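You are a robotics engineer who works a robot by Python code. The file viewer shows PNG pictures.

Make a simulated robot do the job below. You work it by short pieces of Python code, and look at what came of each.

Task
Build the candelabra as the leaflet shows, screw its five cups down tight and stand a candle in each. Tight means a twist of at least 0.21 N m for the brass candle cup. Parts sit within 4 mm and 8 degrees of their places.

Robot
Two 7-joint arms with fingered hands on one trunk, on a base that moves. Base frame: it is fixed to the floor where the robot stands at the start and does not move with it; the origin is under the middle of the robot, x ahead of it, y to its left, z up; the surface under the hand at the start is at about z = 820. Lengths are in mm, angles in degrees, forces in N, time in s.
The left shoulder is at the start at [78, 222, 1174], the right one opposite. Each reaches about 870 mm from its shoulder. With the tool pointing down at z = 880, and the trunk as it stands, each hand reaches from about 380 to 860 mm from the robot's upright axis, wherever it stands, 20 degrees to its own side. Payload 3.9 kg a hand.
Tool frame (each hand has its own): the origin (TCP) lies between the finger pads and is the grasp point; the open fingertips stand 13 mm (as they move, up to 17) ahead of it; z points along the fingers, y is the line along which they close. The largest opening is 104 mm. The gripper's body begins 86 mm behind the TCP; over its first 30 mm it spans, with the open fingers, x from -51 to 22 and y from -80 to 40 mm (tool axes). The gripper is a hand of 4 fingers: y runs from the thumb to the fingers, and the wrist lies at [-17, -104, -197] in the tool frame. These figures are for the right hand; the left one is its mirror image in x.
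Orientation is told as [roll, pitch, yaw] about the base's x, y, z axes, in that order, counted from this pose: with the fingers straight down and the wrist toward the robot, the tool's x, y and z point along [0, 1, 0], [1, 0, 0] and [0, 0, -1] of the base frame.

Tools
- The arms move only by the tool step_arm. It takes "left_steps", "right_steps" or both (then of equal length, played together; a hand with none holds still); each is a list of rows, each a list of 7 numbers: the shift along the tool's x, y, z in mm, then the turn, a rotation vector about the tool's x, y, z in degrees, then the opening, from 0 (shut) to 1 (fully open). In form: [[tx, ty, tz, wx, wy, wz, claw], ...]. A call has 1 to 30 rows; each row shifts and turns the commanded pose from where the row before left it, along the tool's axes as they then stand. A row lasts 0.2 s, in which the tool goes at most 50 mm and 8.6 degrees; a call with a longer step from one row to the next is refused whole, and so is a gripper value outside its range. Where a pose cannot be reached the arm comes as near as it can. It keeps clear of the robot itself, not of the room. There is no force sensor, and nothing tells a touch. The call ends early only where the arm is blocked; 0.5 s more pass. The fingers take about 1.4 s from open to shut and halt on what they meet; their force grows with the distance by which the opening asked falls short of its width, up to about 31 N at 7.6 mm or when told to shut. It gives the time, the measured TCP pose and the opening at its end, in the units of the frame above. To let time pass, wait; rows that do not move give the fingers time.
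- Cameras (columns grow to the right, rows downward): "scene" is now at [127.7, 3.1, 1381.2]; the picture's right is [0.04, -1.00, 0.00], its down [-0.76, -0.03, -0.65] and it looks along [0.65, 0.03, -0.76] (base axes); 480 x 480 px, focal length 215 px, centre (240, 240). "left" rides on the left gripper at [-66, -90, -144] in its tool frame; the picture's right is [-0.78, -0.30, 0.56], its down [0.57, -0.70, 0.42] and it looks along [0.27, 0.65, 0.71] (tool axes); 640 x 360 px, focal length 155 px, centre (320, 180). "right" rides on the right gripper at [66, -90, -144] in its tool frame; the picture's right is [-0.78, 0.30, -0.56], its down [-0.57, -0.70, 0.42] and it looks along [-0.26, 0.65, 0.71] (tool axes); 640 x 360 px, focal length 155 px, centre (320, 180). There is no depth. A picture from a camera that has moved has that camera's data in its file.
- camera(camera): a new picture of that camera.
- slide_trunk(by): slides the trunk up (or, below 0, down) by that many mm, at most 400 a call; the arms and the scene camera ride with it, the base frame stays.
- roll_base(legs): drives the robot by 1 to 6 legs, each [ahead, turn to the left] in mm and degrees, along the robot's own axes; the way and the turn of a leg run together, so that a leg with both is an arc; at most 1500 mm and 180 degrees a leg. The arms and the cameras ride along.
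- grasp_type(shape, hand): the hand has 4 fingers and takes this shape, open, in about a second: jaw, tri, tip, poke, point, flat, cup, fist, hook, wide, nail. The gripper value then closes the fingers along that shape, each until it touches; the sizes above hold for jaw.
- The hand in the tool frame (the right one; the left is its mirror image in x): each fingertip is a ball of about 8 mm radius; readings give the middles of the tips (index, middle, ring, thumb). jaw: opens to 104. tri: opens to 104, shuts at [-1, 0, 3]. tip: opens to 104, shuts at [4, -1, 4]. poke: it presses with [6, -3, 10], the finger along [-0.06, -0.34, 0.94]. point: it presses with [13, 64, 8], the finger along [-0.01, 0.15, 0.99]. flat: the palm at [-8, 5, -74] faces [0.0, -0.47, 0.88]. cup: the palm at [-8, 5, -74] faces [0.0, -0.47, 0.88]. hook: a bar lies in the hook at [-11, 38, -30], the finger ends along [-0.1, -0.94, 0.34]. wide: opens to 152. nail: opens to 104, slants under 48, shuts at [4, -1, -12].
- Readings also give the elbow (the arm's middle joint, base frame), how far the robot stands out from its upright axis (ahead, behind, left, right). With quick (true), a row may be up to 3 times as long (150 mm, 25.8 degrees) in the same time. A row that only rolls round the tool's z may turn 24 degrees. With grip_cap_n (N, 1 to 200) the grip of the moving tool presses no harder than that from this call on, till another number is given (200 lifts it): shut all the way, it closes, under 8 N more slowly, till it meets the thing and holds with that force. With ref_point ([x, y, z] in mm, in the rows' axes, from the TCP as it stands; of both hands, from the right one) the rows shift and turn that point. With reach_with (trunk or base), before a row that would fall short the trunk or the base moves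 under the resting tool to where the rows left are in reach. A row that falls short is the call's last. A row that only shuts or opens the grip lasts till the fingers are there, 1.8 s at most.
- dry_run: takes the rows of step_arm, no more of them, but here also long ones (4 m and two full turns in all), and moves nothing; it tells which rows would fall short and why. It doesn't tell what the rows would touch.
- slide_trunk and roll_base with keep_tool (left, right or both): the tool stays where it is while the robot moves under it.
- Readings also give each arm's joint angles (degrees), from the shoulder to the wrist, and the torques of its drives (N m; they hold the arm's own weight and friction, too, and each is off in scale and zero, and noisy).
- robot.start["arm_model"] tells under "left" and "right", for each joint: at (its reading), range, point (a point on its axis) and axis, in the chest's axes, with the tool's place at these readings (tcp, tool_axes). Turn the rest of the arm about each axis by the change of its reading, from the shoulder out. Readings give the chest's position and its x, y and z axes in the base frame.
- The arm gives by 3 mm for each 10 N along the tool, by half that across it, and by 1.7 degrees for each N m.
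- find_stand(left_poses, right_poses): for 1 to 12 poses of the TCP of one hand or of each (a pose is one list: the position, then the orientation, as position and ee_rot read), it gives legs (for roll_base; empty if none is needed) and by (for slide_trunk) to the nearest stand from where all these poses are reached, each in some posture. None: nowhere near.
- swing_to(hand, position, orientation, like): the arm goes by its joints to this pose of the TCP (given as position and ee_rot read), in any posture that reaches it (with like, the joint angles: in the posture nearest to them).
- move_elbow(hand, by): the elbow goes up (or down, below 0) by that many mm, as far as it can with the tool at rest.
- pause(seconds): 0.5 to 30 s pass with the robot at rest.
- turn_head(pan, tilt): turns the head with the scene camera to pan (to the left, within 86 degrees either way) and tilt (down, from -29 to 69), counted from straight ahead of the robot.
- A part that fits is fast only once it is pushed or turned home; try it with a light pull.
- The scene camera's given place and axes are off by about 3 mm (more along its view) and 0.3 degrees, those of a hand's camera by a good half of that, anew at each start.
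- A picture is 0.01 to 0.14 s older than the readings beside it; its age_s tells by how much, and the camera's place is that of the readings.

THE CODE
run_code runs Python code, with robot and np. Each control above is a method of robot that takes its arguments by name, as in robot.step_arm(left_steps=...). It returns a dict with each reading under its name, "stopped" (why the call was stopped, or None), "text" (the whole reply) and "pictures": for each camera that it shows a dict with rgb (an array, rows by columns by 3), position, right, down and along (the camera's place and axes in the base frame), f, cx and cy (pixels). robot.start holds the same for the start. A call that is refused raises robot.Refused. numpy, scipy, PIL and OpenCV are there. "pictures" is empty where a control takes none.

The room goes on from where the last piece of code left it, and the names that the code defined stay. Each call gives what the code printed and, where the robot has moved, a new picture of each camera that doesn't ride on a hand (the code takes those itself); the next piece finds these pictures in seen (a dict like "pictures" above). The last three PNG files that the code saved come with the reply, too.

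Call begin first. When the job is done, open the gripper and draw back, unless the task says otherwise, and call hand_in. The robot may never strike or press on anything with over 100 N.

Request:
begin()

```text
The code runs in /workdir/runs/start0.
time: 0.0
left_position: [545.3, 265.9, 1033.7]
left_ee_rot: [0.0, 0.0, -0.1]
left_grip_width: 103.5
left_shape: jaw
left_fingertips: [[-12.2, 59.0, 2.4], [10.3, 59.5, 3.4], [34.7, 59.9, -0.5], [0.2, -60.0, 0.8]]
left_joint angles: [24.4, 62.0, -11.6, 128.9, 50.3, -90.5, 45.4]
left_joint torques: [12.23, 7.83, 8.61, 2.63, -1.09, 0.49, 0.01]
left_elbow: [193.4, 465.7, 1060.5]
right_position: [537.4, -211.8, 1100.4]
right_ee_rot: [0.1, 0.0, 0.0]
right_grip_width: 103.6
right_shape: jaw
right_fingertips: [[11.9, 58.7, 3.5], [-11.0, 60.6, 4.1], [-35.2, 59.0, -0.3], [0.2, -60.2, 1.2]]
right_joint angles: [48.8, 72.9, -19.2, 110.9, -111.6, 89.8, -140.7]
right_joint torques: [13.29, 7.35, 8.08, 0.97, 0.35, -0.57, -0.07]
right_elbow: [236.0, -468.4, 1159.0]
trunk travel left (down, up): [-625.0, 315.0]
robot x, y, heading: [-3.7, -3.4, -0.0]
stands out: [622.0, 235.0, 546.0, 548.0]
chest position: [-0.3, 0.2, 1173.2]
chest axes: [[1.0, 0.0, -0.0002], [0.0, 1.0, 0.0], [0.0002, 0.0, 1.0]]
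head pan, tilt: [2.4, 49.4]
at 0 s; pictures: scene
```

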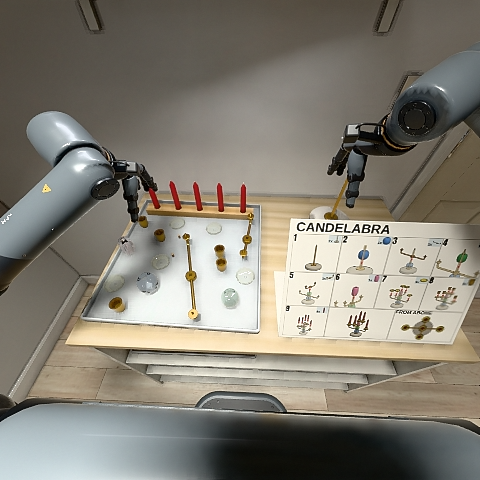

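```python
from PIL import Image
import json
def save(p,name,scale=1,crop=None):
    im=Image.fromarray(np.asarray(p['rgb']).astype(np.uint8))
    if crop: im=im.crop(crop)
    if scale!=1: im=im.resize((int(im.width*scale),int(im.height*scale)),Image.LANCZOS)
    im.save(name)
print(robot.start.keys())
print(robot.start['arm_model'])
r=robot.camera(camera='scene'); ps=r['pictures']['scene']
print({k:v for k,v in ps.items() if k!='rgb'})
save(ps,'s.png',4,(260,180,480,360))
pl=robot.camera(camera='left')['pictures']['left']; save(pl,'l.png',2)
pr=robot.camera(camera='right')['pictures']['right']; save(pr,'r.png',2)
print(r['text'])
```

```text
dict_keys(['stopped', 'text', 'time', 'left_position', 'left_ee_rot', 'left_grip_width', 'left_shape', 'left_fingertips', 'left_joint angles', 'left_joint torques', 'left_elbow', 'right_position', 'right_ee_rot', 'right_grip_width', 'right_shape', 'right_fingertips', 'right_joint angles', 'right_joint torques', 'right_elbow', 'trunk travel left (down, up)', 'robot x, y, heading', 'stands out', 'chest position', 'chest axes', 'head pan, tilt', 'pictures', 'arm_model'])
{'left': {'at': [24.37, 62.01, -11.55, 128.92, 50.25, -90.48, 45.41], 'range': [[-66.0, 170.0], [-23.0, 147.0], [-147.0, 147.0], [2.0, 144.0], [-164.0, 164.0], [-115.0, 115.0], [-172.0, 172.0]], 'point': [[69.8, 153.5, 0.1], [78.3, 222.5, 1.8], [103.7, 297.5, -33.6], [191.2, 466.0, -109.8], [276.4, 404.3, -68.3], [440.3, 282.5, 57.5], [473.3, 282.5, 13.6]], 'axis': [[0.0001, -0.9553, -0.2955], [0.9108, -0.1219, 0.3943], [-0.2927, -0.8644, 0.4089], [0.1027, -0.4535, -0.8853], [-0.5558, 0.7119, -0.4292], [-0.5686, -0.7022, -0.4285], [-0.6018, 0.0, 0.7987]], 'slides': [False, False, False, False, False, False, False], 'tcp': [544.7, 265.7, -139.0], 'tool_axes': [[-0.0002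, 1.0, -0.0002], [1.0, 0.0002, 0.0], [0.0, -0.0002, -1.0]]}, 'right': {'at': [48.79, 72.88, -19.19, 110.91, -111.64, 89.76, -140.74], 'range': [[-66.0, 170.0], [-23.0, 147.0], [-147.0, 147.0], [2.0, 144.0], [-164.0, 164.0], [-115.0, 115.0], [-172.0, 172.0]], 'point': [[69.8, -153.5, 0.1], [85.3, -221.0, 6.8], [122.0, -299.0, -2.8], [232.5, -471.0, -11.7], [320.8, -423.4, 40.5], [433.5, -229.1, 124.4], [466.6, -229.0, 80.4]], 'axis': [[-0.0001, -0.9553, 0.2955], [-0.6587, -0.2223, -0.7188], [0.424, -0.8989, -0.1106], [-0.3705, -0.2835, 0.8845], [0.6207, 0.6329, 0.4628], [-0.5057, 0.7743, -0.3805], [0.6018, 0.0005, -0.7987]], 'slides': [False, False, False, False, False, False, False], 'tcp': [537.9, -212.2, -72.2], 'tool_axes': [[-0.0004, 1.0, 0.0003], [1.0, 0.0004, -0.0001], [-0.0001, 0.0003, -1.0]]}}
{'position': array([ 127.7,    3.1, 1381.2]), 'right': array([ 0.0422, -0.9991,  0.    ]), 'down': array([-0.7591, -0.0321, -0.6502]), 'along': array([ 0.6496,  0.0274, -0.7598]), 'f': 214.7, 'cx': 240.0, 'cy': 240.0, 'age_s': 0.1}
taken
at 0 s; pictures: s.png, l.png, r.png
```

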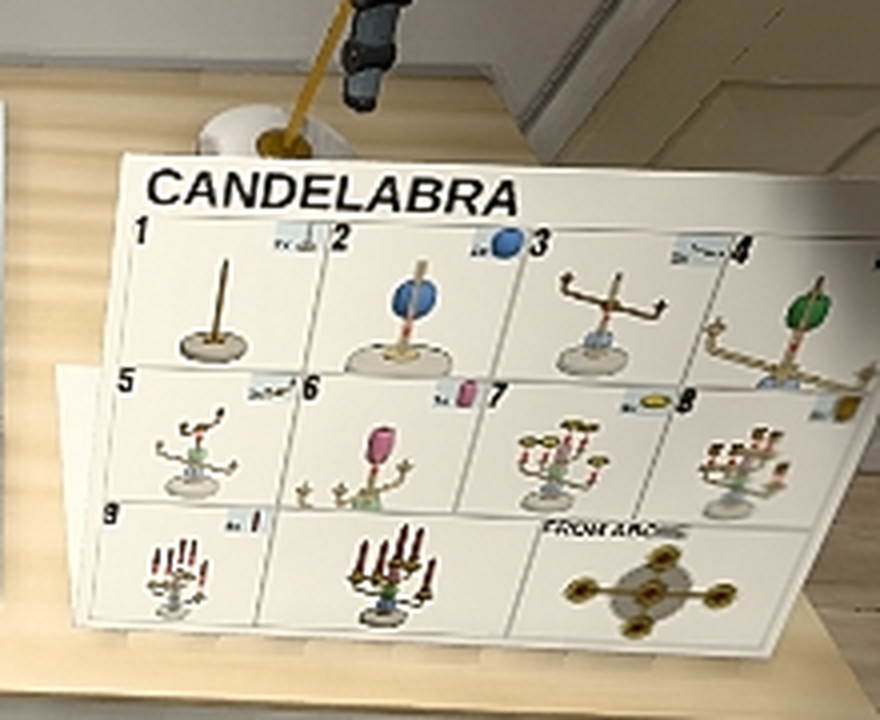

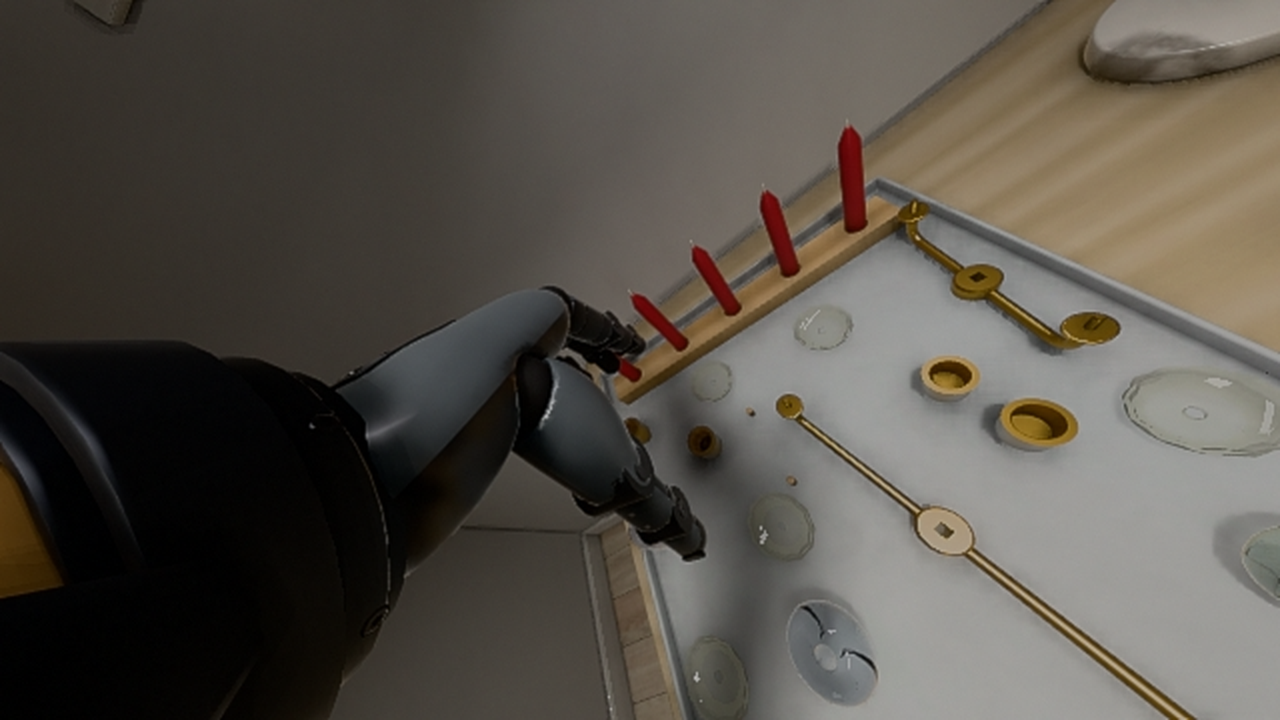

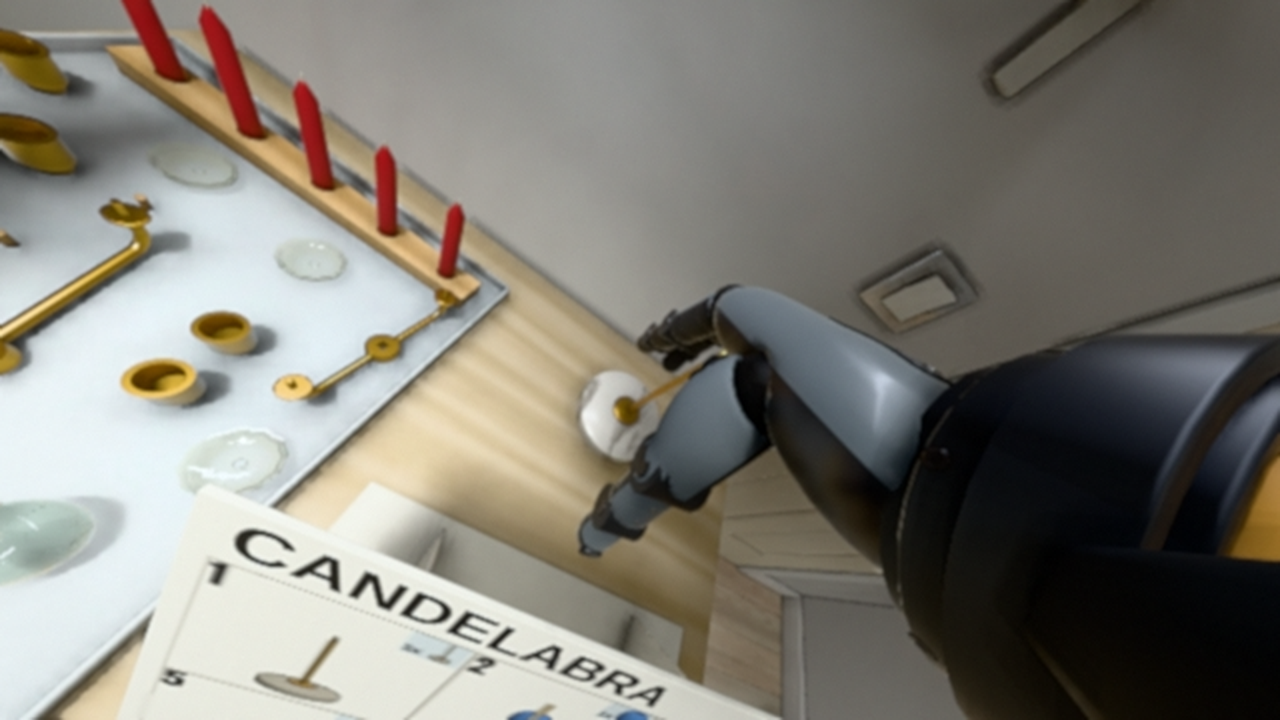

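```python
from scipy.spatial.transform import Rotation as Rot
import cv2, time
np.set_printoptions(precision=2,suppress=True,linewidth=160)
R0=np.array([[0,1,0],[1,0,0],[0,0,-1.]]).T
def e2R(e): return Rot.from_euler('xyz',e,degrees=True).as_matrix()@R0
def R2e(R): return Rot.from_matrix(R@R0.T).as_euler('xyz',degrees=True)
def cam(c): return robot.camera(camera=c)['pictures'][c]
def ray(p,u,v):
    d=p['along']+p['right']*(u-p['cx'])/p['f']+p['down']*(v-p['cy'])/p['f']
    return d/np.linalg.norm(d)
def atz(p,u,v,z):
    d=ray(p,u,v); return p['position']+d*(z-p['position'][2])/d[2]
def proj(p,X):
    d=np.asarray(X,float)-p['position']; z=d@p['along']
    return np.stack([p['cx']+p['f']*(d@p['right'])/z, p['cy']+p['f']*(d@p['down'])/z],-1)
def tri(obs):
    A=np.zeros((3,3));b=np.zeros(3)
    for p,u,v in obs:
        d=ray(p,u,v);M=np.eye(3)-np.outer(d,d);A+=M;b+=M@p['position']
    X=np.linalg.solve(A,b)
    return X,[proj(p,X)-[u,v] for p,u,v in obs]
r=robot.camera(camera='scene'); print(r.keys())
r=robot.turn_head(pan=-35,tilt=55); print(r['text'])
ps2=cam('scene'); save(ps2,'s.png',2.5)
```

```text
dict_keys(['stopped', 'text', 'taken', 'pictures'])
time: 1.4
left_position: [545.3, 265.8, 1033.7]
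left_ee_rot: [0.0, 0.0, -0.1]
left_grip_width: 103.5
left_shape: jaw
left_fingertips: [[-12.2, 59.0, 2.4], [10.3, 59.5, 3.4], [34.7, 59.9, -0.5], [0.2, -60.0, 0.8]]
left_joint angles: [24.4, 62.0, -11.6, 128.9, 50.3, -90.5, 45.4]
left_joint torques: [12.31, 7.62, 8.84, 2.65, -1.06, 0.53, 0.02]
left_elbow: [193.4, 465.7, 1060.5]
right_position: [537.4, -211.8, 1100.3]
right_ee_rot: [0.1, 0.0, 0.0]
right_grip_width: 103.6
right_shape: jaw
right_fingertips: [[11.9, 58.7, 3.5], [-11.0, 60.6, 4.1], [-35.2, 59.0, -0.3], [0.2, -60.2, 1.2]]
right_joint angles: [48.8, 72.9, -19.2, 110.9, -111.6, 89.8, -140.7]
right_joint torques: [13.33, 7.38, 8.17, 0.92, 0.37, -0.55, -0.06]
right_elbow: [236.0, -468.4, 1159.0]
trunk travel left (down, up): [-625.0, 315.0]
robot x, y, heading: [-3.7, -3.4, -0.0]
stands out: [622.0, 235.0, 546.0, 548.0]
chest position: [-0.3, 0.2, 1173.2]
chest axes: [[1.0, 0.0, -0.0002], [0.0, 1.0, 0.0], [0.0002, 0.0, 1.0]]
head pan, tilt: [-34.9, 54.9]
at 1 s; pictures: scene, s.png
```

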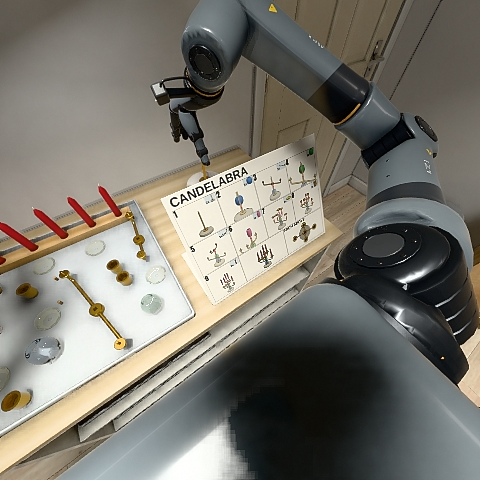

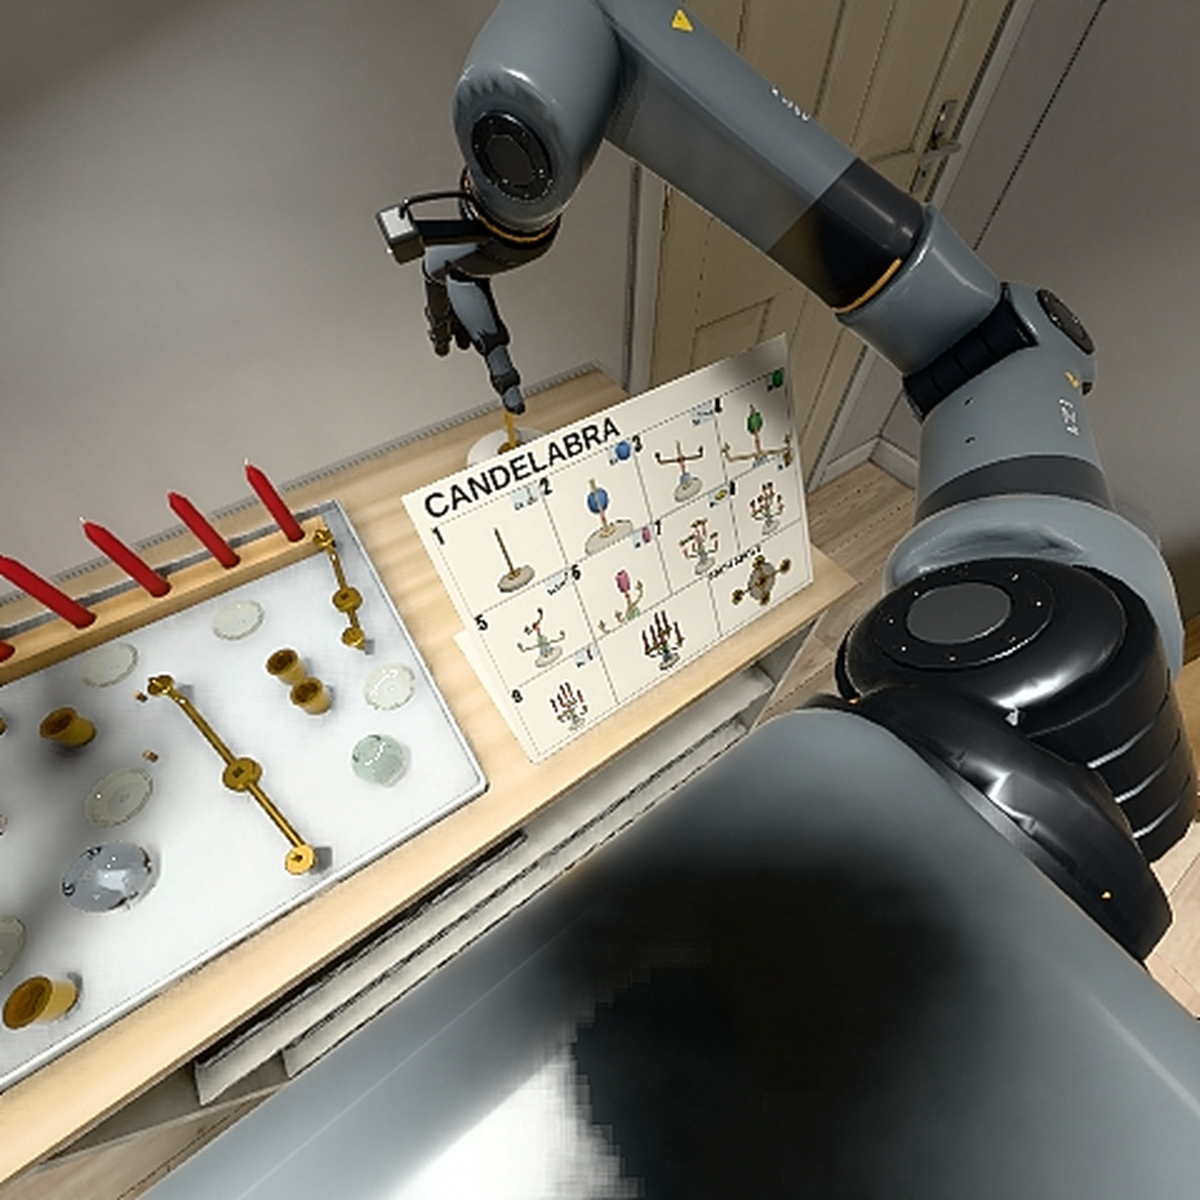

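```python
print({k:v for k,v in ps2.items() if k!='rgb'})
for n,(u,v) in dict(lbl=(279,336),lbr=(453,344),tableFL=(66,344),tableFR=(479,362),tableBR=(382,198),trayFL=(81,319),trayFR=(260,333),trayBR=(260,207),stem=(331,216),cup=(116,305),blue=(148,285),green=(230,300),pink=(127,248),c1=(157,208),c5=(243,212)).items():
    print(n,atz(ps,u,v,820))
print(tri([(ps,291,218.5),(pr,102,243)]))
print(tri([(ps,331,216),(pr,313,205)]))
print(tri([(ps,243,183),(pr,229,102),(pl,424,62)]))
print(tri([(ps,193,314.5),(ps2,120,343)]))
print(tri([(ps,191,276),(pl,472,265)]))
save(ps,'s.png',5,(70,170,280,340))
```

```text
{'position': array([ 109.4,  -41.5, 1374. ]), 'right': array([-0.57, -0.82,  0.  ]), 'down': array([-0.67,  0.47, -0.57]), 'along': array([ 0.47, -0.33, -0.82]), 'f': 214.7, 'cx': 240.0, 'cy': 240.0, 'age_s': 0.08}
lbl [297.5  -86.88 820.  ]
lbr [ 296.76 -508.28  820.  ]
tableFL [257.04 432.09 820.  ]
tableFR [ 259.51 -545.06  820.  ]
tableBR [ 860.47 -553.23  820.  ]
trayFL [318.15 427.49 820.  ]
trayFR [302.68 -39.78 820.  ]
trayBR [782.75 -48.55 820.  ]
stem [ 742.17 -317.45  820.  ]
cup [359.66 351.98 820.  ]
blue [423.57 284.17 820.  ]
green [387.29  41.82 820.  ]
pink [556.53 398.25 820.  ]
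c1 [759.62 357.33 820.  ]
c5 [750.58  17.75 820.  ]
(array([ 444.43,  -87.02, 1081.23]), [array([0.49, 0.34]), array([-0.85, -1.67])])
(array([ 699.96, -297.73,  858.15]), [array([0.62, 0.11]), array([-0.46, -0.5 ])])
(array([721.49,  14.87, 971.28]), [array([1.09, 0.18]), array([-1.25, -0.55]), array([-1.39,  0.31])])
(array([333.74, 129.8 , 846.85]), [array([ 0.41, -0.62]), array([-0.07,  0.86])])
(array([448.63, 159.  , 837.92]), [array([ 0.19, -0.09]), array([-0.18,  0.36])])
at 1 s; pictures: s.png
```

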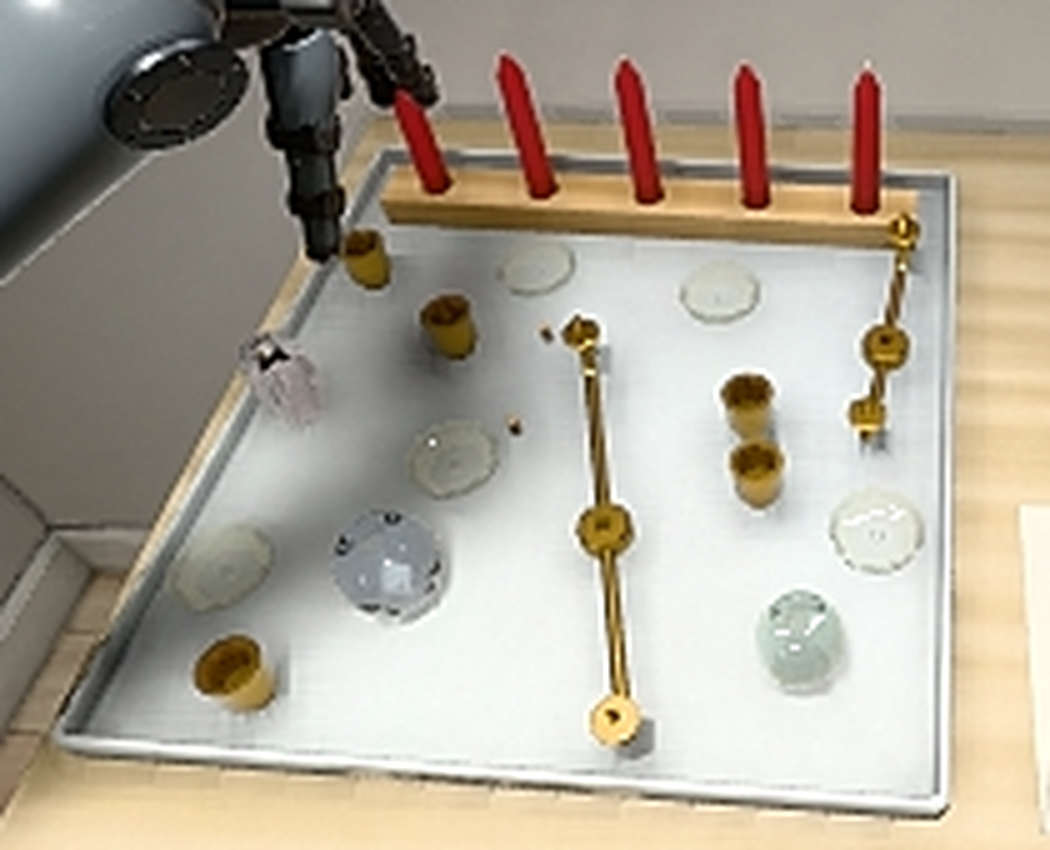

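```python
ims=[]
for pan,tilt in [(-85,35),(-45,20),(0,15),(45,20),(85,35),(0,69)]:
    robot.turn_head(pan=pan,tilt=tilt); ims.append(cam('scene')['rgb'])
Image.fromarray(np.vstack([np.hstack(ims[:3]),np.hstack(ims[3:])])).save('room.png')
r=robot.turn_head(pan=0,tilt=50)
```

```text
at 12 s; pictures: scene, room.png
```

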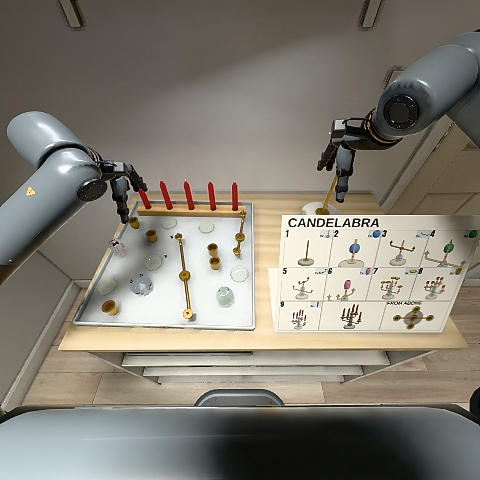

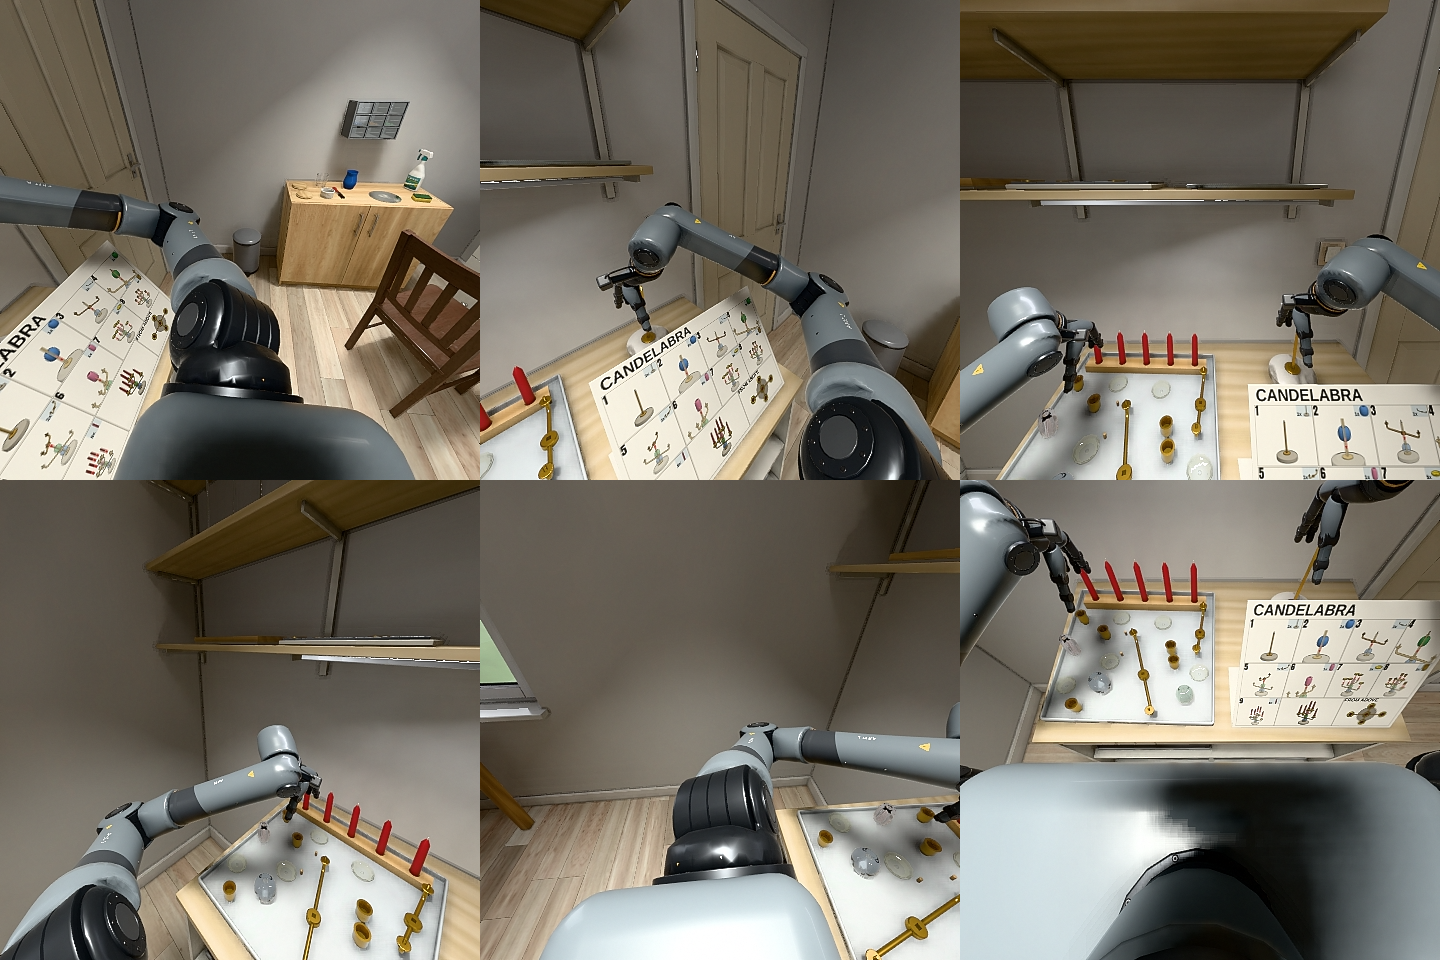

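```python
S={}
def upd(r):
    global S
    if 'left_position' in r: S=r
    if r.get('stopped'): print('STOPPED:',r['stopped'])
    return r
upd(r)
def pose(h): return np.array(S[h+'_position'],float), e2R(S[h+'_ee_rot'])
def st(h=None):
    for k in ([h] if h else ['left','right']):
        print(k,np.array(S[k+'_position']),np.array(S[k+'_ee_rot']),'w',S[k+'_grip_width'],'q',np.array(S[k+'_joint angles']),'el',np.array(S[k+'_elbow']))
    print('t',S['time'],'chest',S['chest position'],'base',S['robot x, y, heading'])
upd(robot.turn_head(pan=0,tilt=15)); pa=cam('scene')
upd(robot.slide_trunk(by=120)); pb=cam('scene'); st()
Image.fromarray(np.hstack([pa['rgb'],pb['rgb']])).resize((1920,960),Image.LANCZOS).save('a.png')
print(pa['position'],pb['position'])
d=robot.dry_run(right_steps=[[0,0,-10,0,0,0,1]]); print(d)
```

```text
left [ 545.2  265.3 1152.4] [ 0.   0.1 -0.1] w 103.5 q [ 24.3  61.9 -11.6 128.9  50.1 -90.4  45.3] el [ 189.2  469.1 1179.1]
right [ 538.6 -213.6 1219.9] [0.1 0.  0. ] w 103.6 q [  48.7   72.8  -19.1  110.9 -111.8   89.8 -140.8] el [ 235.6 -470.8 1281.7]
t 15.7 chest [0.9, 0.4, 1291.7] base [-3.7, -3.4, -0.0]
[ 143.6   -0.3 1434. ] [ 144.3   -0.3 1554.5]
{'stopped': None, 'text': 'every row is in reach\nright fingertips at the last pose, as now bent (base frame): [[597.0, -200.0, 1227.0], [598.0, -223.0, 1226.0], [598.0, -247.0, 1230.0], [478.0, -212.0, 1229.0]]', 'every row is in reach': '', 'right fingertips at the last pose, as now bent (base frame)': [[597.0, -200.0, 1227.0], [598.0, -223.0, 1226.0], [598.0, -247.0, 1230.0], [478.0, -212.0, 1229.0]], 'pictures': {}}
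at 16 s; pictures: scene, a.png
```

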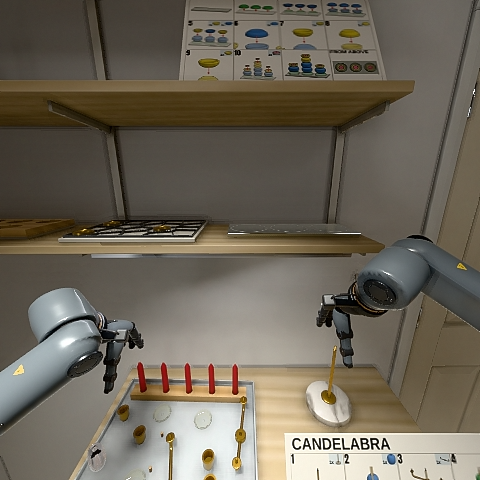

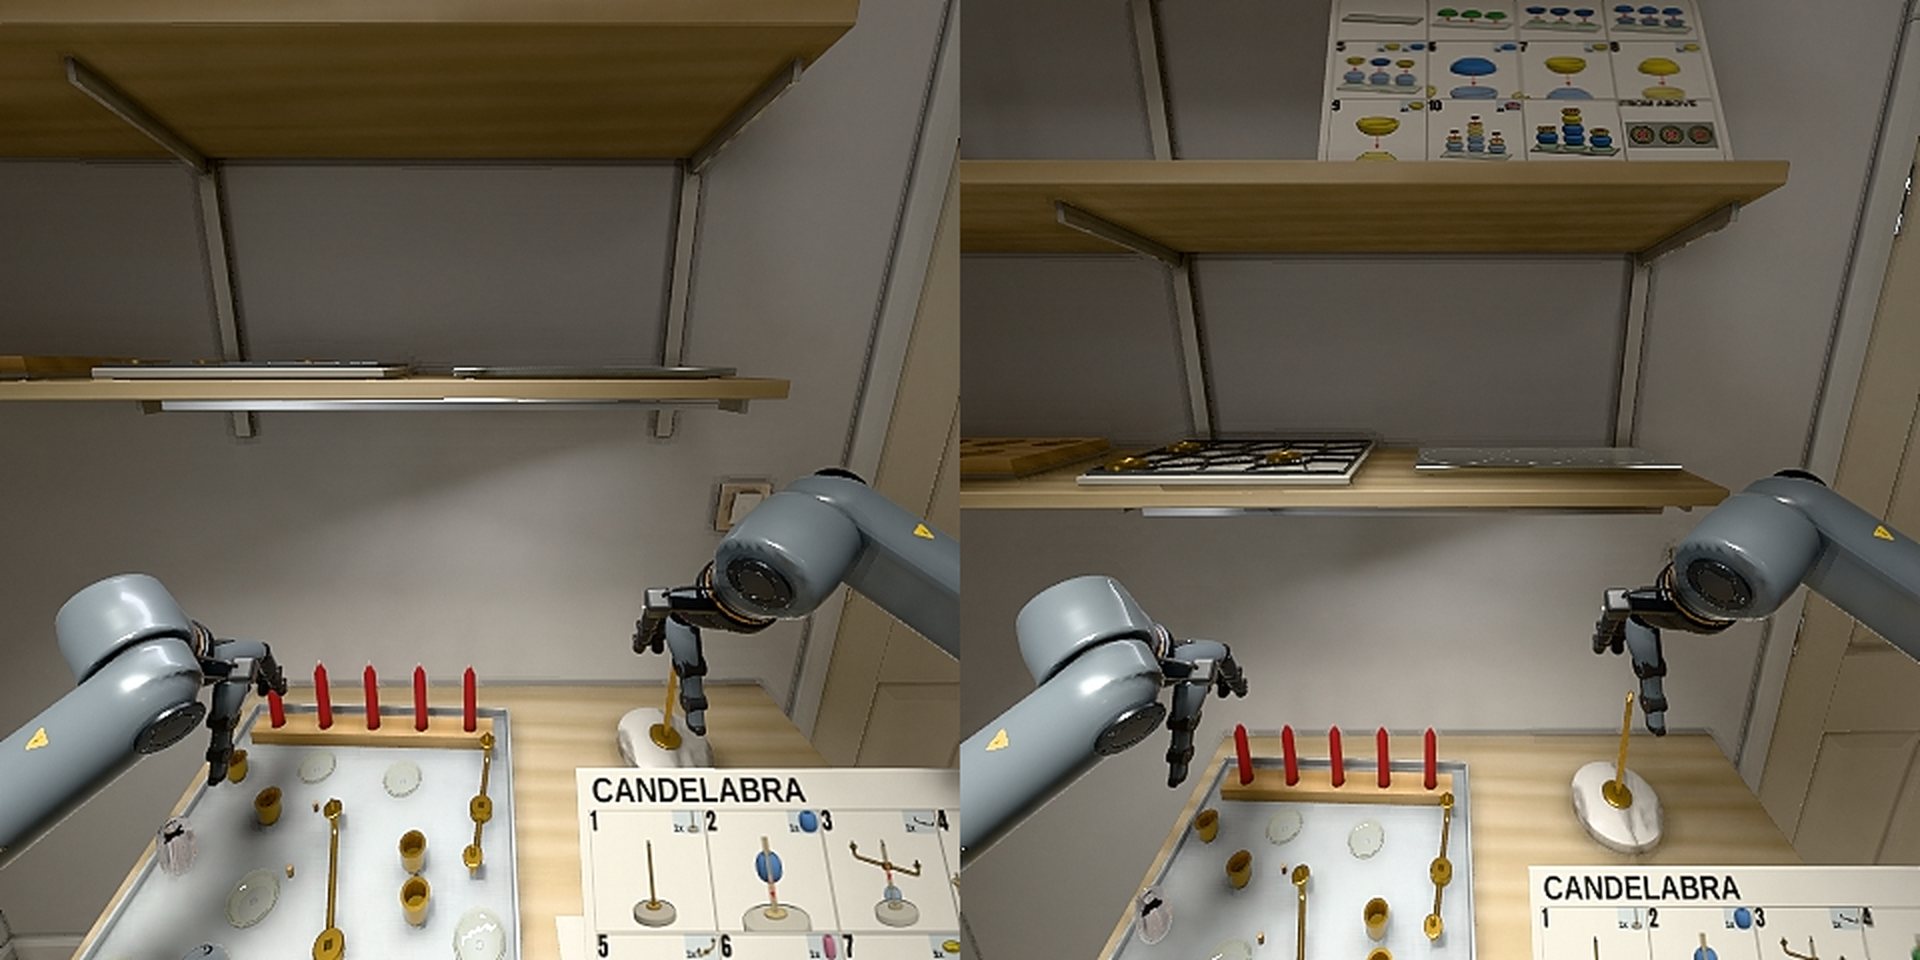

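```python
print('shelf item',tri([(pa,93/2,378/2),(pb,(1078-960)/2,484/2)]))
print('shelf item2',tri([(pa,735/2,372/2),(pb,(1681-960)/2,467/2)]))
print('lamp',tri([(pa,161/2,410/2),(pb,(1143-960)/2,516/2)]))
print('upper shelf corner',tri([(pa,857/2,22/2),(pb,(1787-960)/2,184/2)]))
def plane_edge(p1,v1,p2,v2):
    return tri([(p1,240,v1),(p2,240,v2)])
print('shelf bottom edge',plane_edge(pa,398/2,pb,507/2))
print('shelf top edge',plane_edge(pa,379/2,pb,489/2))
print('stem collar',tri([(pa,665/2,738/2),(pb,(1617-960)/2,794/2),(pr,313,205)]))
X,_=tri([(pa,665/2,738/2),(pb,(1617-960)/2,794/2),(pr,313,205)])
for z in range(1000,1100,10): print(z,proj(pb,[X[0],X[1],z])*2+[960,0])
print('leaflet TL',tri([(pa,577/2,768/2),(pb,(1529-960)/2,866/2),(ps,291,218.5)]))
```

```text
shelf item (array([ 626.79,  421.68, 1419.53]), [array([ 0.36, -0.02]), array([-0.3 ,  0.06])])
shelf item2 (array([ 689.73, -315.79, 1424.81]), [array([-0.02,  0.01]), array([ 0.01, -0.01])])
lamp (array([ 607.62,  339.54, 1386.8 ]), [array([ 0.57, -0.04]), array([-0.49,  0.1 ])])
upper shelf corner (array([ 596.82, -320.92, 1714.78]), [array([-0.24,  0.09]), array([ 0.2 , -0.04])])
shelf bottom edge (array([ 601.34,   -0.91, 1399.82]), [array([ 0.01, -0.  ]), array([ 0.01, -0.  ])])
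shelf top edge (array([ 607.48,   -0.92, 1419.06]), [array([0.01, 0.  ]), array([ 0.01, -0.  ])])
stem collar (array([ 704.44, -300.59,  852.43]), [array([ 0.27, -0.31]), array([0.32, 0.69]), array([-0.23, -0.59])])
1000 [1627.61  723.83]
1010 [1628.32  718.69]
1020 [1629.04  713.51]
1030 [1629.77  708.29]
1040 [1630.5   703.03]
1050 [1631.24  697.73]
1060 [1631.98  692.39]
1070 [1632.73  687.  ]
1080 [1633.49  681.58]
1090 [1634.25  676.11]
leaflet TL (array([ 459.3 ,  -90.34, 1069.32]), [array([-0.37,  0.96]), array([ 0.19, -0.38]), array([ 0.24, -0.43])])
at 16 s; pictures: none, as the robot has not moved
```

```python
from scipy.spatial.transform import Slerp
G={'left':1.0,'right':1.0}
def rows_to(p0,Ra,p1,Rb,g,step=40,astep=8,n=None):
    p1=np.asarray(p1,float)
    rv=Rot.from_matrix(Ra.T@Rb).as_rotvec(); ang=np.degrees(np.linalg.norm(rv))
    if n is None: n=max(1,int(np.ceil(max(np.linalg.norm(p1-p0)/step,ang/astep))))
    rows=[];R=Ra.copy();dp=(p1-p0)/n
    for i in range(n):
        rows.append([*map(float,R.T@dp),*map(float,np.degrees(rv)/n),float(g)])
        R=R@Rot.from_rotvec(rv/n).as_matrix()
    return rows
def asR(o,h=None):
    if o is None: return pose(h)[1]
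    o=np.asarray(o,float)
    return o if o.shape==(3,3) else e2R(o)
def play(h,rows,**kw):
    r=None
    for i in range(0,len(rows),30):
        r=upd(robot.step_arm(**{h+'_steps':rows[i:i+30]},**kw))
        if r.get('stopped'): print(r['text'][:400]); break
    return r
def path_rows(h,wps,step=40,astep=8,g=None):
    p,R=pose(h);rows=[]
    g=G[h] if g is None else g
    for w in wps:
        p1=np.asarray(w[0],float);R1=R if w[1] is None else asR(w[1])
        rows+=rows_to(p,R,p1,R1,g,step,astep);p,R=p1,R1
    return rows,p,R
def err(h,p1,R1):
    p,R=pose(h); return p1-p, np.degrees(Rot.from_matrix(R1@R.T).as_rotvec())
def go(h,p1,o=None,step=40,astep=8,fix=0,via=(),quiet=False,**kw):
    rows,p1,R1=path_rows(h,list(via)+[(p1,o)],step,astep)
    r=play(h,rows,**kw)
    for i in range(fix):
        e,a=err(h,p1,R1)
        if r.get('stopped') or (np.linalg.norm(e)<0.5 and np.linalg.norm(a)<0.4) or np.linalg.norm(e)>8: break
        r=play(h,path_rows(h,[(p1,R1)])[0])
    e,a=err(h,p1,R1)
    if not quiet or np.linalg.norm(e)>3: print(h,'at',pose(h)[0],np.array(S[h+'_ee_rot']),'err',e,a,'w',S[h+'_grip_width'],'el',np.array(S[h+'_elbow']))
    return r
def dry(h,wps):
    rows,_,_=path_rows(h,wps,step=1000,astep=90)
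    return robot.dry_run(**{h+'_steps':rows})['text']
def grip(h,g,cap=None):
    G[h]=g; kw={} if cap is None else {'grip_cap_n':cap}
    r=play(h,[[0,0,0,0,0,0,g]],**kw); print(h,'w',S[h+'_grip_width'],np.array(S[h+'_fingertips']).tolist()); return r
CAMT={'left':np.array([-66,-90,-144.]),'right':np.array([66,-90,-144.])}
for h,p in (('left',pl),('right',pr)):
    P0=np.array(robot.start[h+'_position']);Rr=e2R(robot.start[h+'_ee_rot'])
    print(h,Rr.T@(p['position']-P0),Rr.T@p['right'],Rr.T@p['down'],Rr.T@p['along'],p['f'])
print(dry('left',[([480,100,1150],[0,20,-30])]))
print(dry('left',[([400,0,1200],[0,0,-60])]))
```

```text
left [ -66.46  -89.88 -143.6 ] [-0.78 -0.3   0.56] [ 0.57 -0.7   0.42] [0.27 0.65 0.71] 155.0
right [  65.85  -88.3  -143.99] [-0.77  0.3  -0.56] [-0.57 -0.7   0.42] [-0.26  0.65  0.71] 155.0
every row is in reach
left fingertips at the last pose, as now bent (base frame): [[521.0, 63.0, 1128.0], [533.0, 82.0, 1126.0], [546.0, 102.0, 1130.0], [431.0, 128.0, 1170.0]]
every row is in reach
left fingertips at the last pose, as now bent (base frame): [[419.0, -57.0, 1197.0], [440.0, -46.0, 1197.0], [461.0, -34.0, 1201.0], [370.0, 52.0, 1199.0]]
at 16 s; pictures: scene
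```

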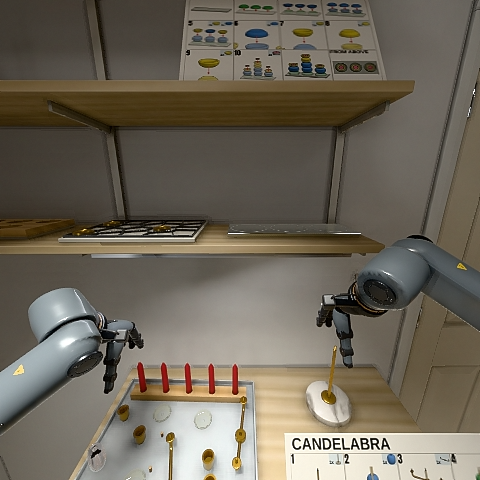

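```python
def bright(p,gam=0.75):
    return (255*(np.asarray(p['rgb'])/255.)**gam).astype(np.uint8)
def show(p,name,scale=3,crop=None,gam=0.8,grid=20,pts=None):
    im=Image.fromarray(bright(p,gam))
    if crop is None: crop=(0,0,im.width,im.height)
    crop=tuple(int(c) for c in crop)
    im=im.crop(crop); im=im.resize((int(im.width*scale),int(im.height*scale)),Image.BICUBIC)
    a=np.array(im)
    if grid:
        for u in range(int(np.ceil(crop[0]/grid))*grid,crop[2],grid):
            x=int((u-crop[0])*scale); cv2.line(a,(x,0),(x,8),(255,255,0),1); cv2.putText(a,str(u),(x+2,18),0,0.4,(255,255,0),1)
        for v in range(int(np.ceil(crop[1]/grid))*grid,crop[3],grid):
            y=int((v-crop[1])*scale); cv2.line(a,(0,y),(8,y),(255,255,0),1); cv2.putText(a,str(v),(10,y+4),0,0.4,(255,255,0),1)
    if pts is not None:
        for q in proj(p,np.asarray(pts,float).reshape(-1,3)):
            cv2.circle(a,(int((q[0]-crop[0])*scale),int((q[1]-crop[1])*scale)),1,(0,255,0),-1)
    if name: Image.fromarray(a).save(name)
    return a
def ortho(p,z,x0,x1,y0,y1,res=0.5,gam=0.8):
    xs=np.arange(x1,x0,-res);ys=np.arange(y1,y0,-res)
    X,Y=np.meshgrid(xs,ys,indexing='ij')
    uv=proj(p,np.stack([X,Y,np.full_like(X,z)],-1))-0.5
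    a=cv2.remap(bright(p,gam),uv[...,0].astype(np.float32),uv[...,1].astype(np.float32),cv2.INTER_CUBIC)
    g=20 if res<=0.5 else 50
    for x in range(int(np.ceil(x0/g))*g,int(x1),g):
        i=int((x1-x)/res); cv2.line(a,(0,i),(8,i),(255,255,0),1); cv2.putText(a,str(x),(10,i+4),0,0.4,(255,255,0),1)
    for y in range(int(np.ceil(y0/g))*g,int(y1),g):
        j=int((y1-y)/res); cv2.line(a,(j,0),(j,8),(255,255,0),1); cv2.putText(a,str(y),(j+2,18),0,0.4,(255,255,0),1)
    return a
V={}
go('left',[560,330,960],[0,0,0]); V['l1']=cam('left')
show(V['l1'],'a.png',4,(280,60,640,360))
go('left',[560,170,960],[0,0,0]); V['l2']=cam('left')
show(V['l2'],'b.png',4,(280,60,640,360))
upd(robot.turn_head(pan=15,tilt=55)); st()
```

```text
left at [559.8 330.4 961.1] [ 0.   0.  -0.1] err [ 0.2 -0.4 -1.1] [0.  0.  0.1] w 103.7 el [ 124.2  457.  1128.9]
left at [561.2 169.8 960.2] [0. 0. 0.] err [-1.2  0.2 -0.2] [0. 0. 0.] w 103.7 el [ 188.4  396.7 1084.7]
left [561.2 170.  960.1] [ 0.   0.  -0.1] w 103.7 q [ 18.4  41.4 -36.2 116.   16.8 -76.7  50.7] el [ 188.4  396.7 1084.7]
right [ 538.3 -211.9 1219.6] [0.1 0.  0. ] w 103.6 q [  48.8   72.8  -19.1  110.8 -111.7   89.9 -140.8] el [ 235.6 -470.8 1281.7]
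t 20.3 chest [-0.1, -0.5, 1291.5] base [-3.7, -3.4, -0.0]
at 20 s; pictures: scene, a.png, b.png
```

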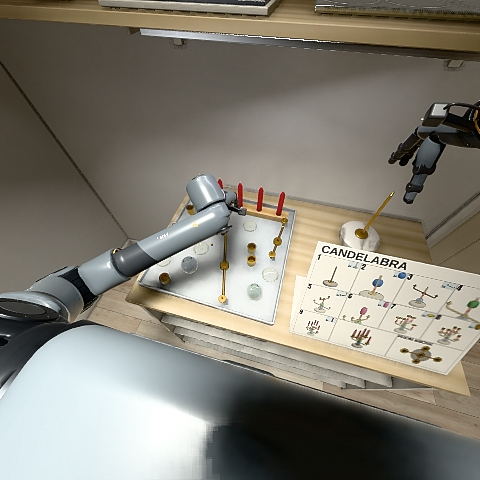

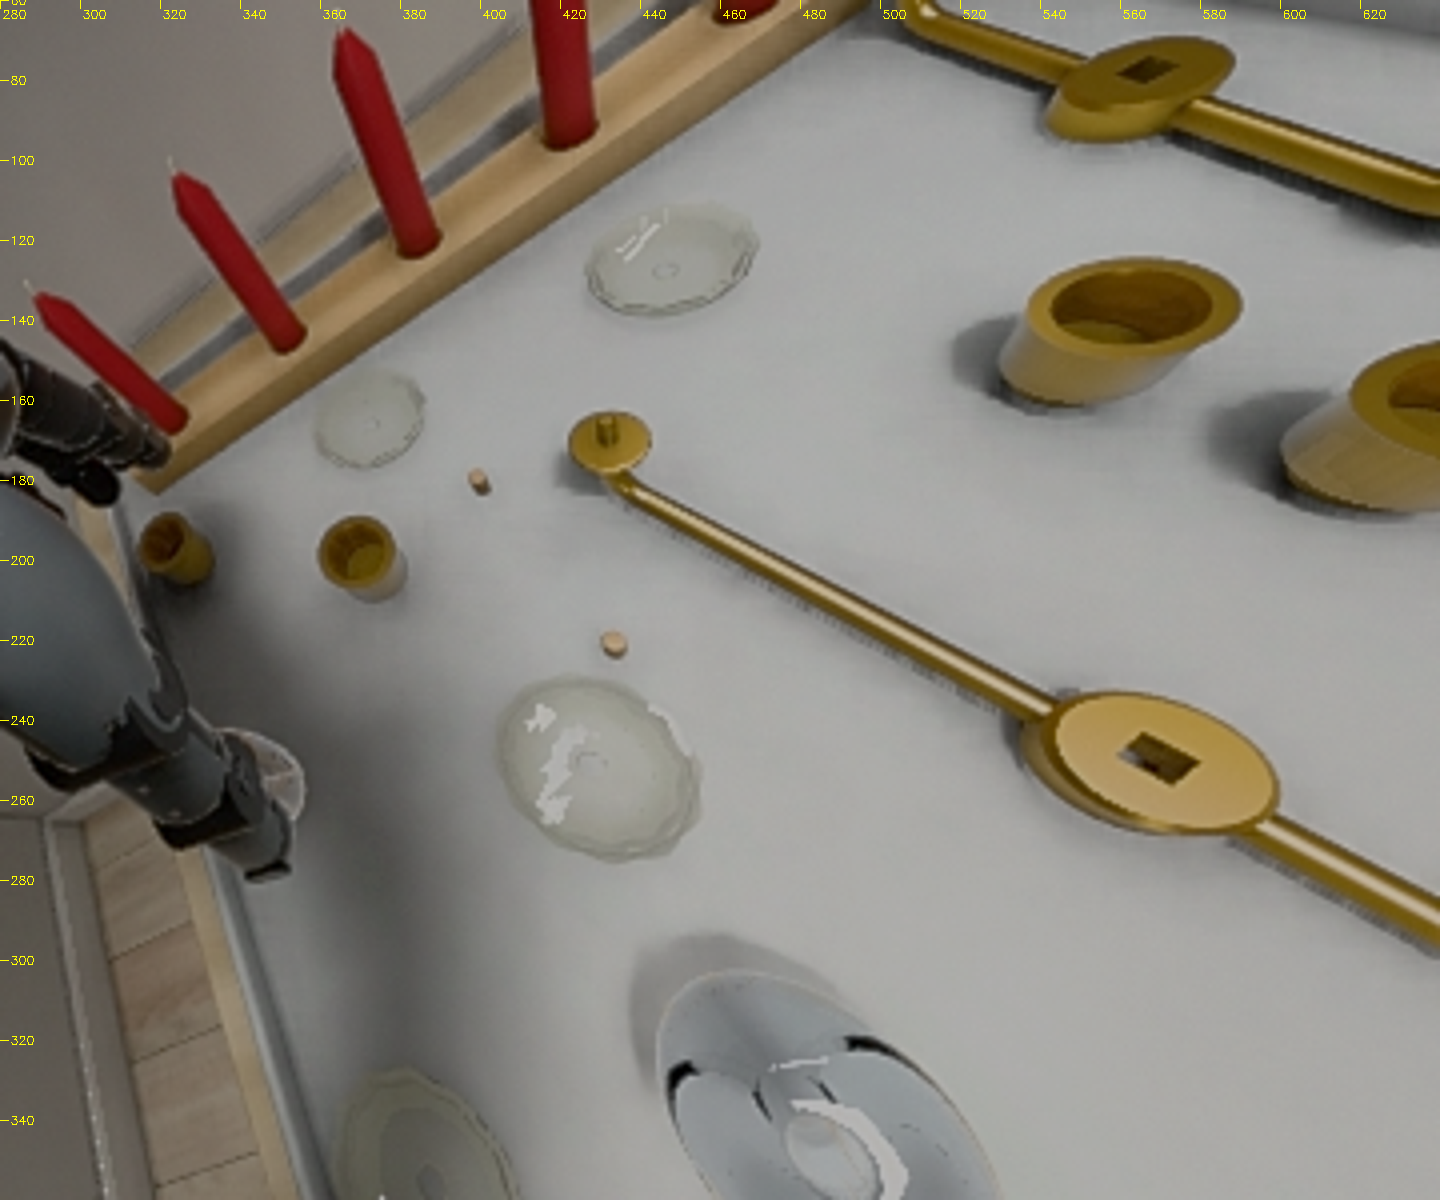

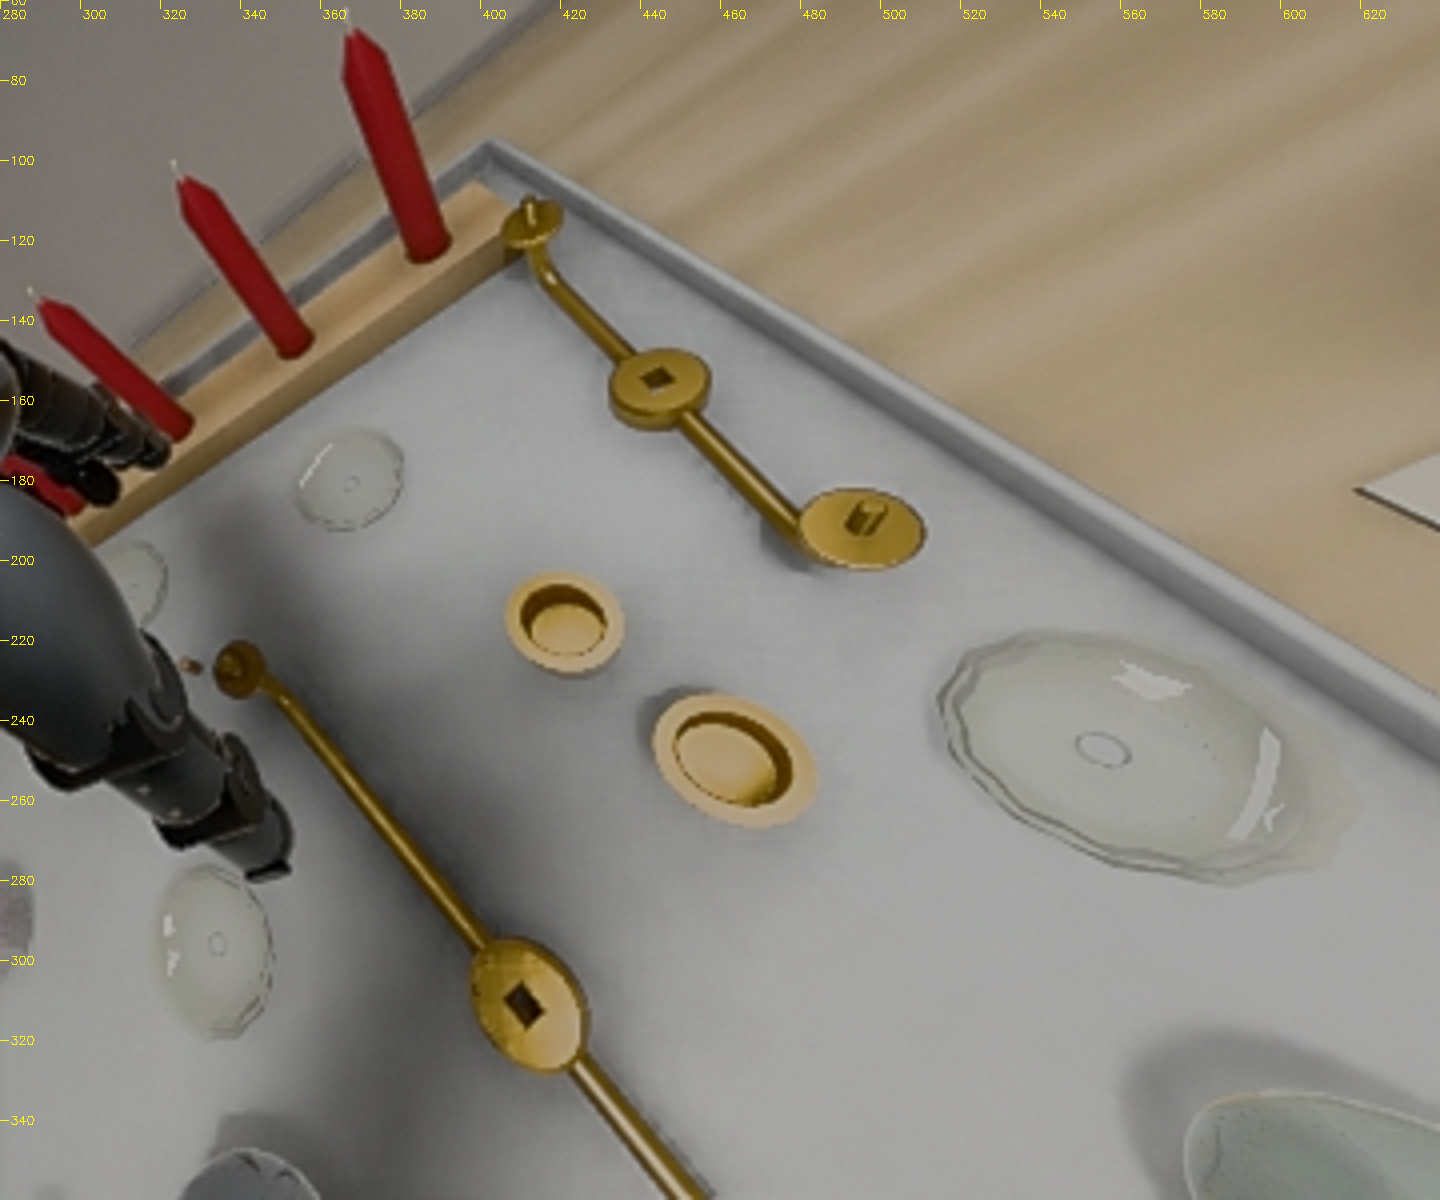

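```python
go('left',[470,130,960],[0,0,0]); V['l3']=cam('left')
go('left',[470,270,960],[0,0,0]); V['l4']=cam('left')
go('left',[470,400,960],[0,0,0]); V['l5']=cam('left')
go('left',[590,420,980],[0,0,0]); V['l6']=cam('left')
a=np.vstack([np.hstack([bright(V[k]) for k in ('l3','l4')]),np.hstack([bright(V[k]) for k in ('l5','l6')])])
Image.fromarray(a).resize((1920,1080),Image.BICUBIC).save('a.png')
Image.fromarray(np.hstack([ortho(V[k],825,300,760,-50,430,0.6) for k in ('l4','l6')])).save('b.png')
```

```text
left at [471.  130.4 958.9] [ 0.  -0.1 -0.1] err [-1.  -0.4  1.1] [0.  0.1 0.1] w 103.7 el [ 137.9  396.3 1066.5]
left at [468.1 269.1 961.5] [-0.1 -0.1  0.4] err [ 1.9  0.9 -1.5] [ 0.1  0.1 -0.4] w 103.7 el [  62.1  464.7 1126.9]
left at [472.4 399.3 961. ] [ 0.2  0.  -0.1] err [-2.4  0.7 -1. ] [-0.2  0.   0.1] w 103.7 el [  24.3  487.  1179.6]
left at [586.5 419.6 977.9] [0.1 0.  0. ] err [3.5 0.4 2.1] [-0.1  0.   0. ] w 103.7 el [ 135.9  478.5 1166.6]
at 26 s; pictures: scene, a.png, b.png
```

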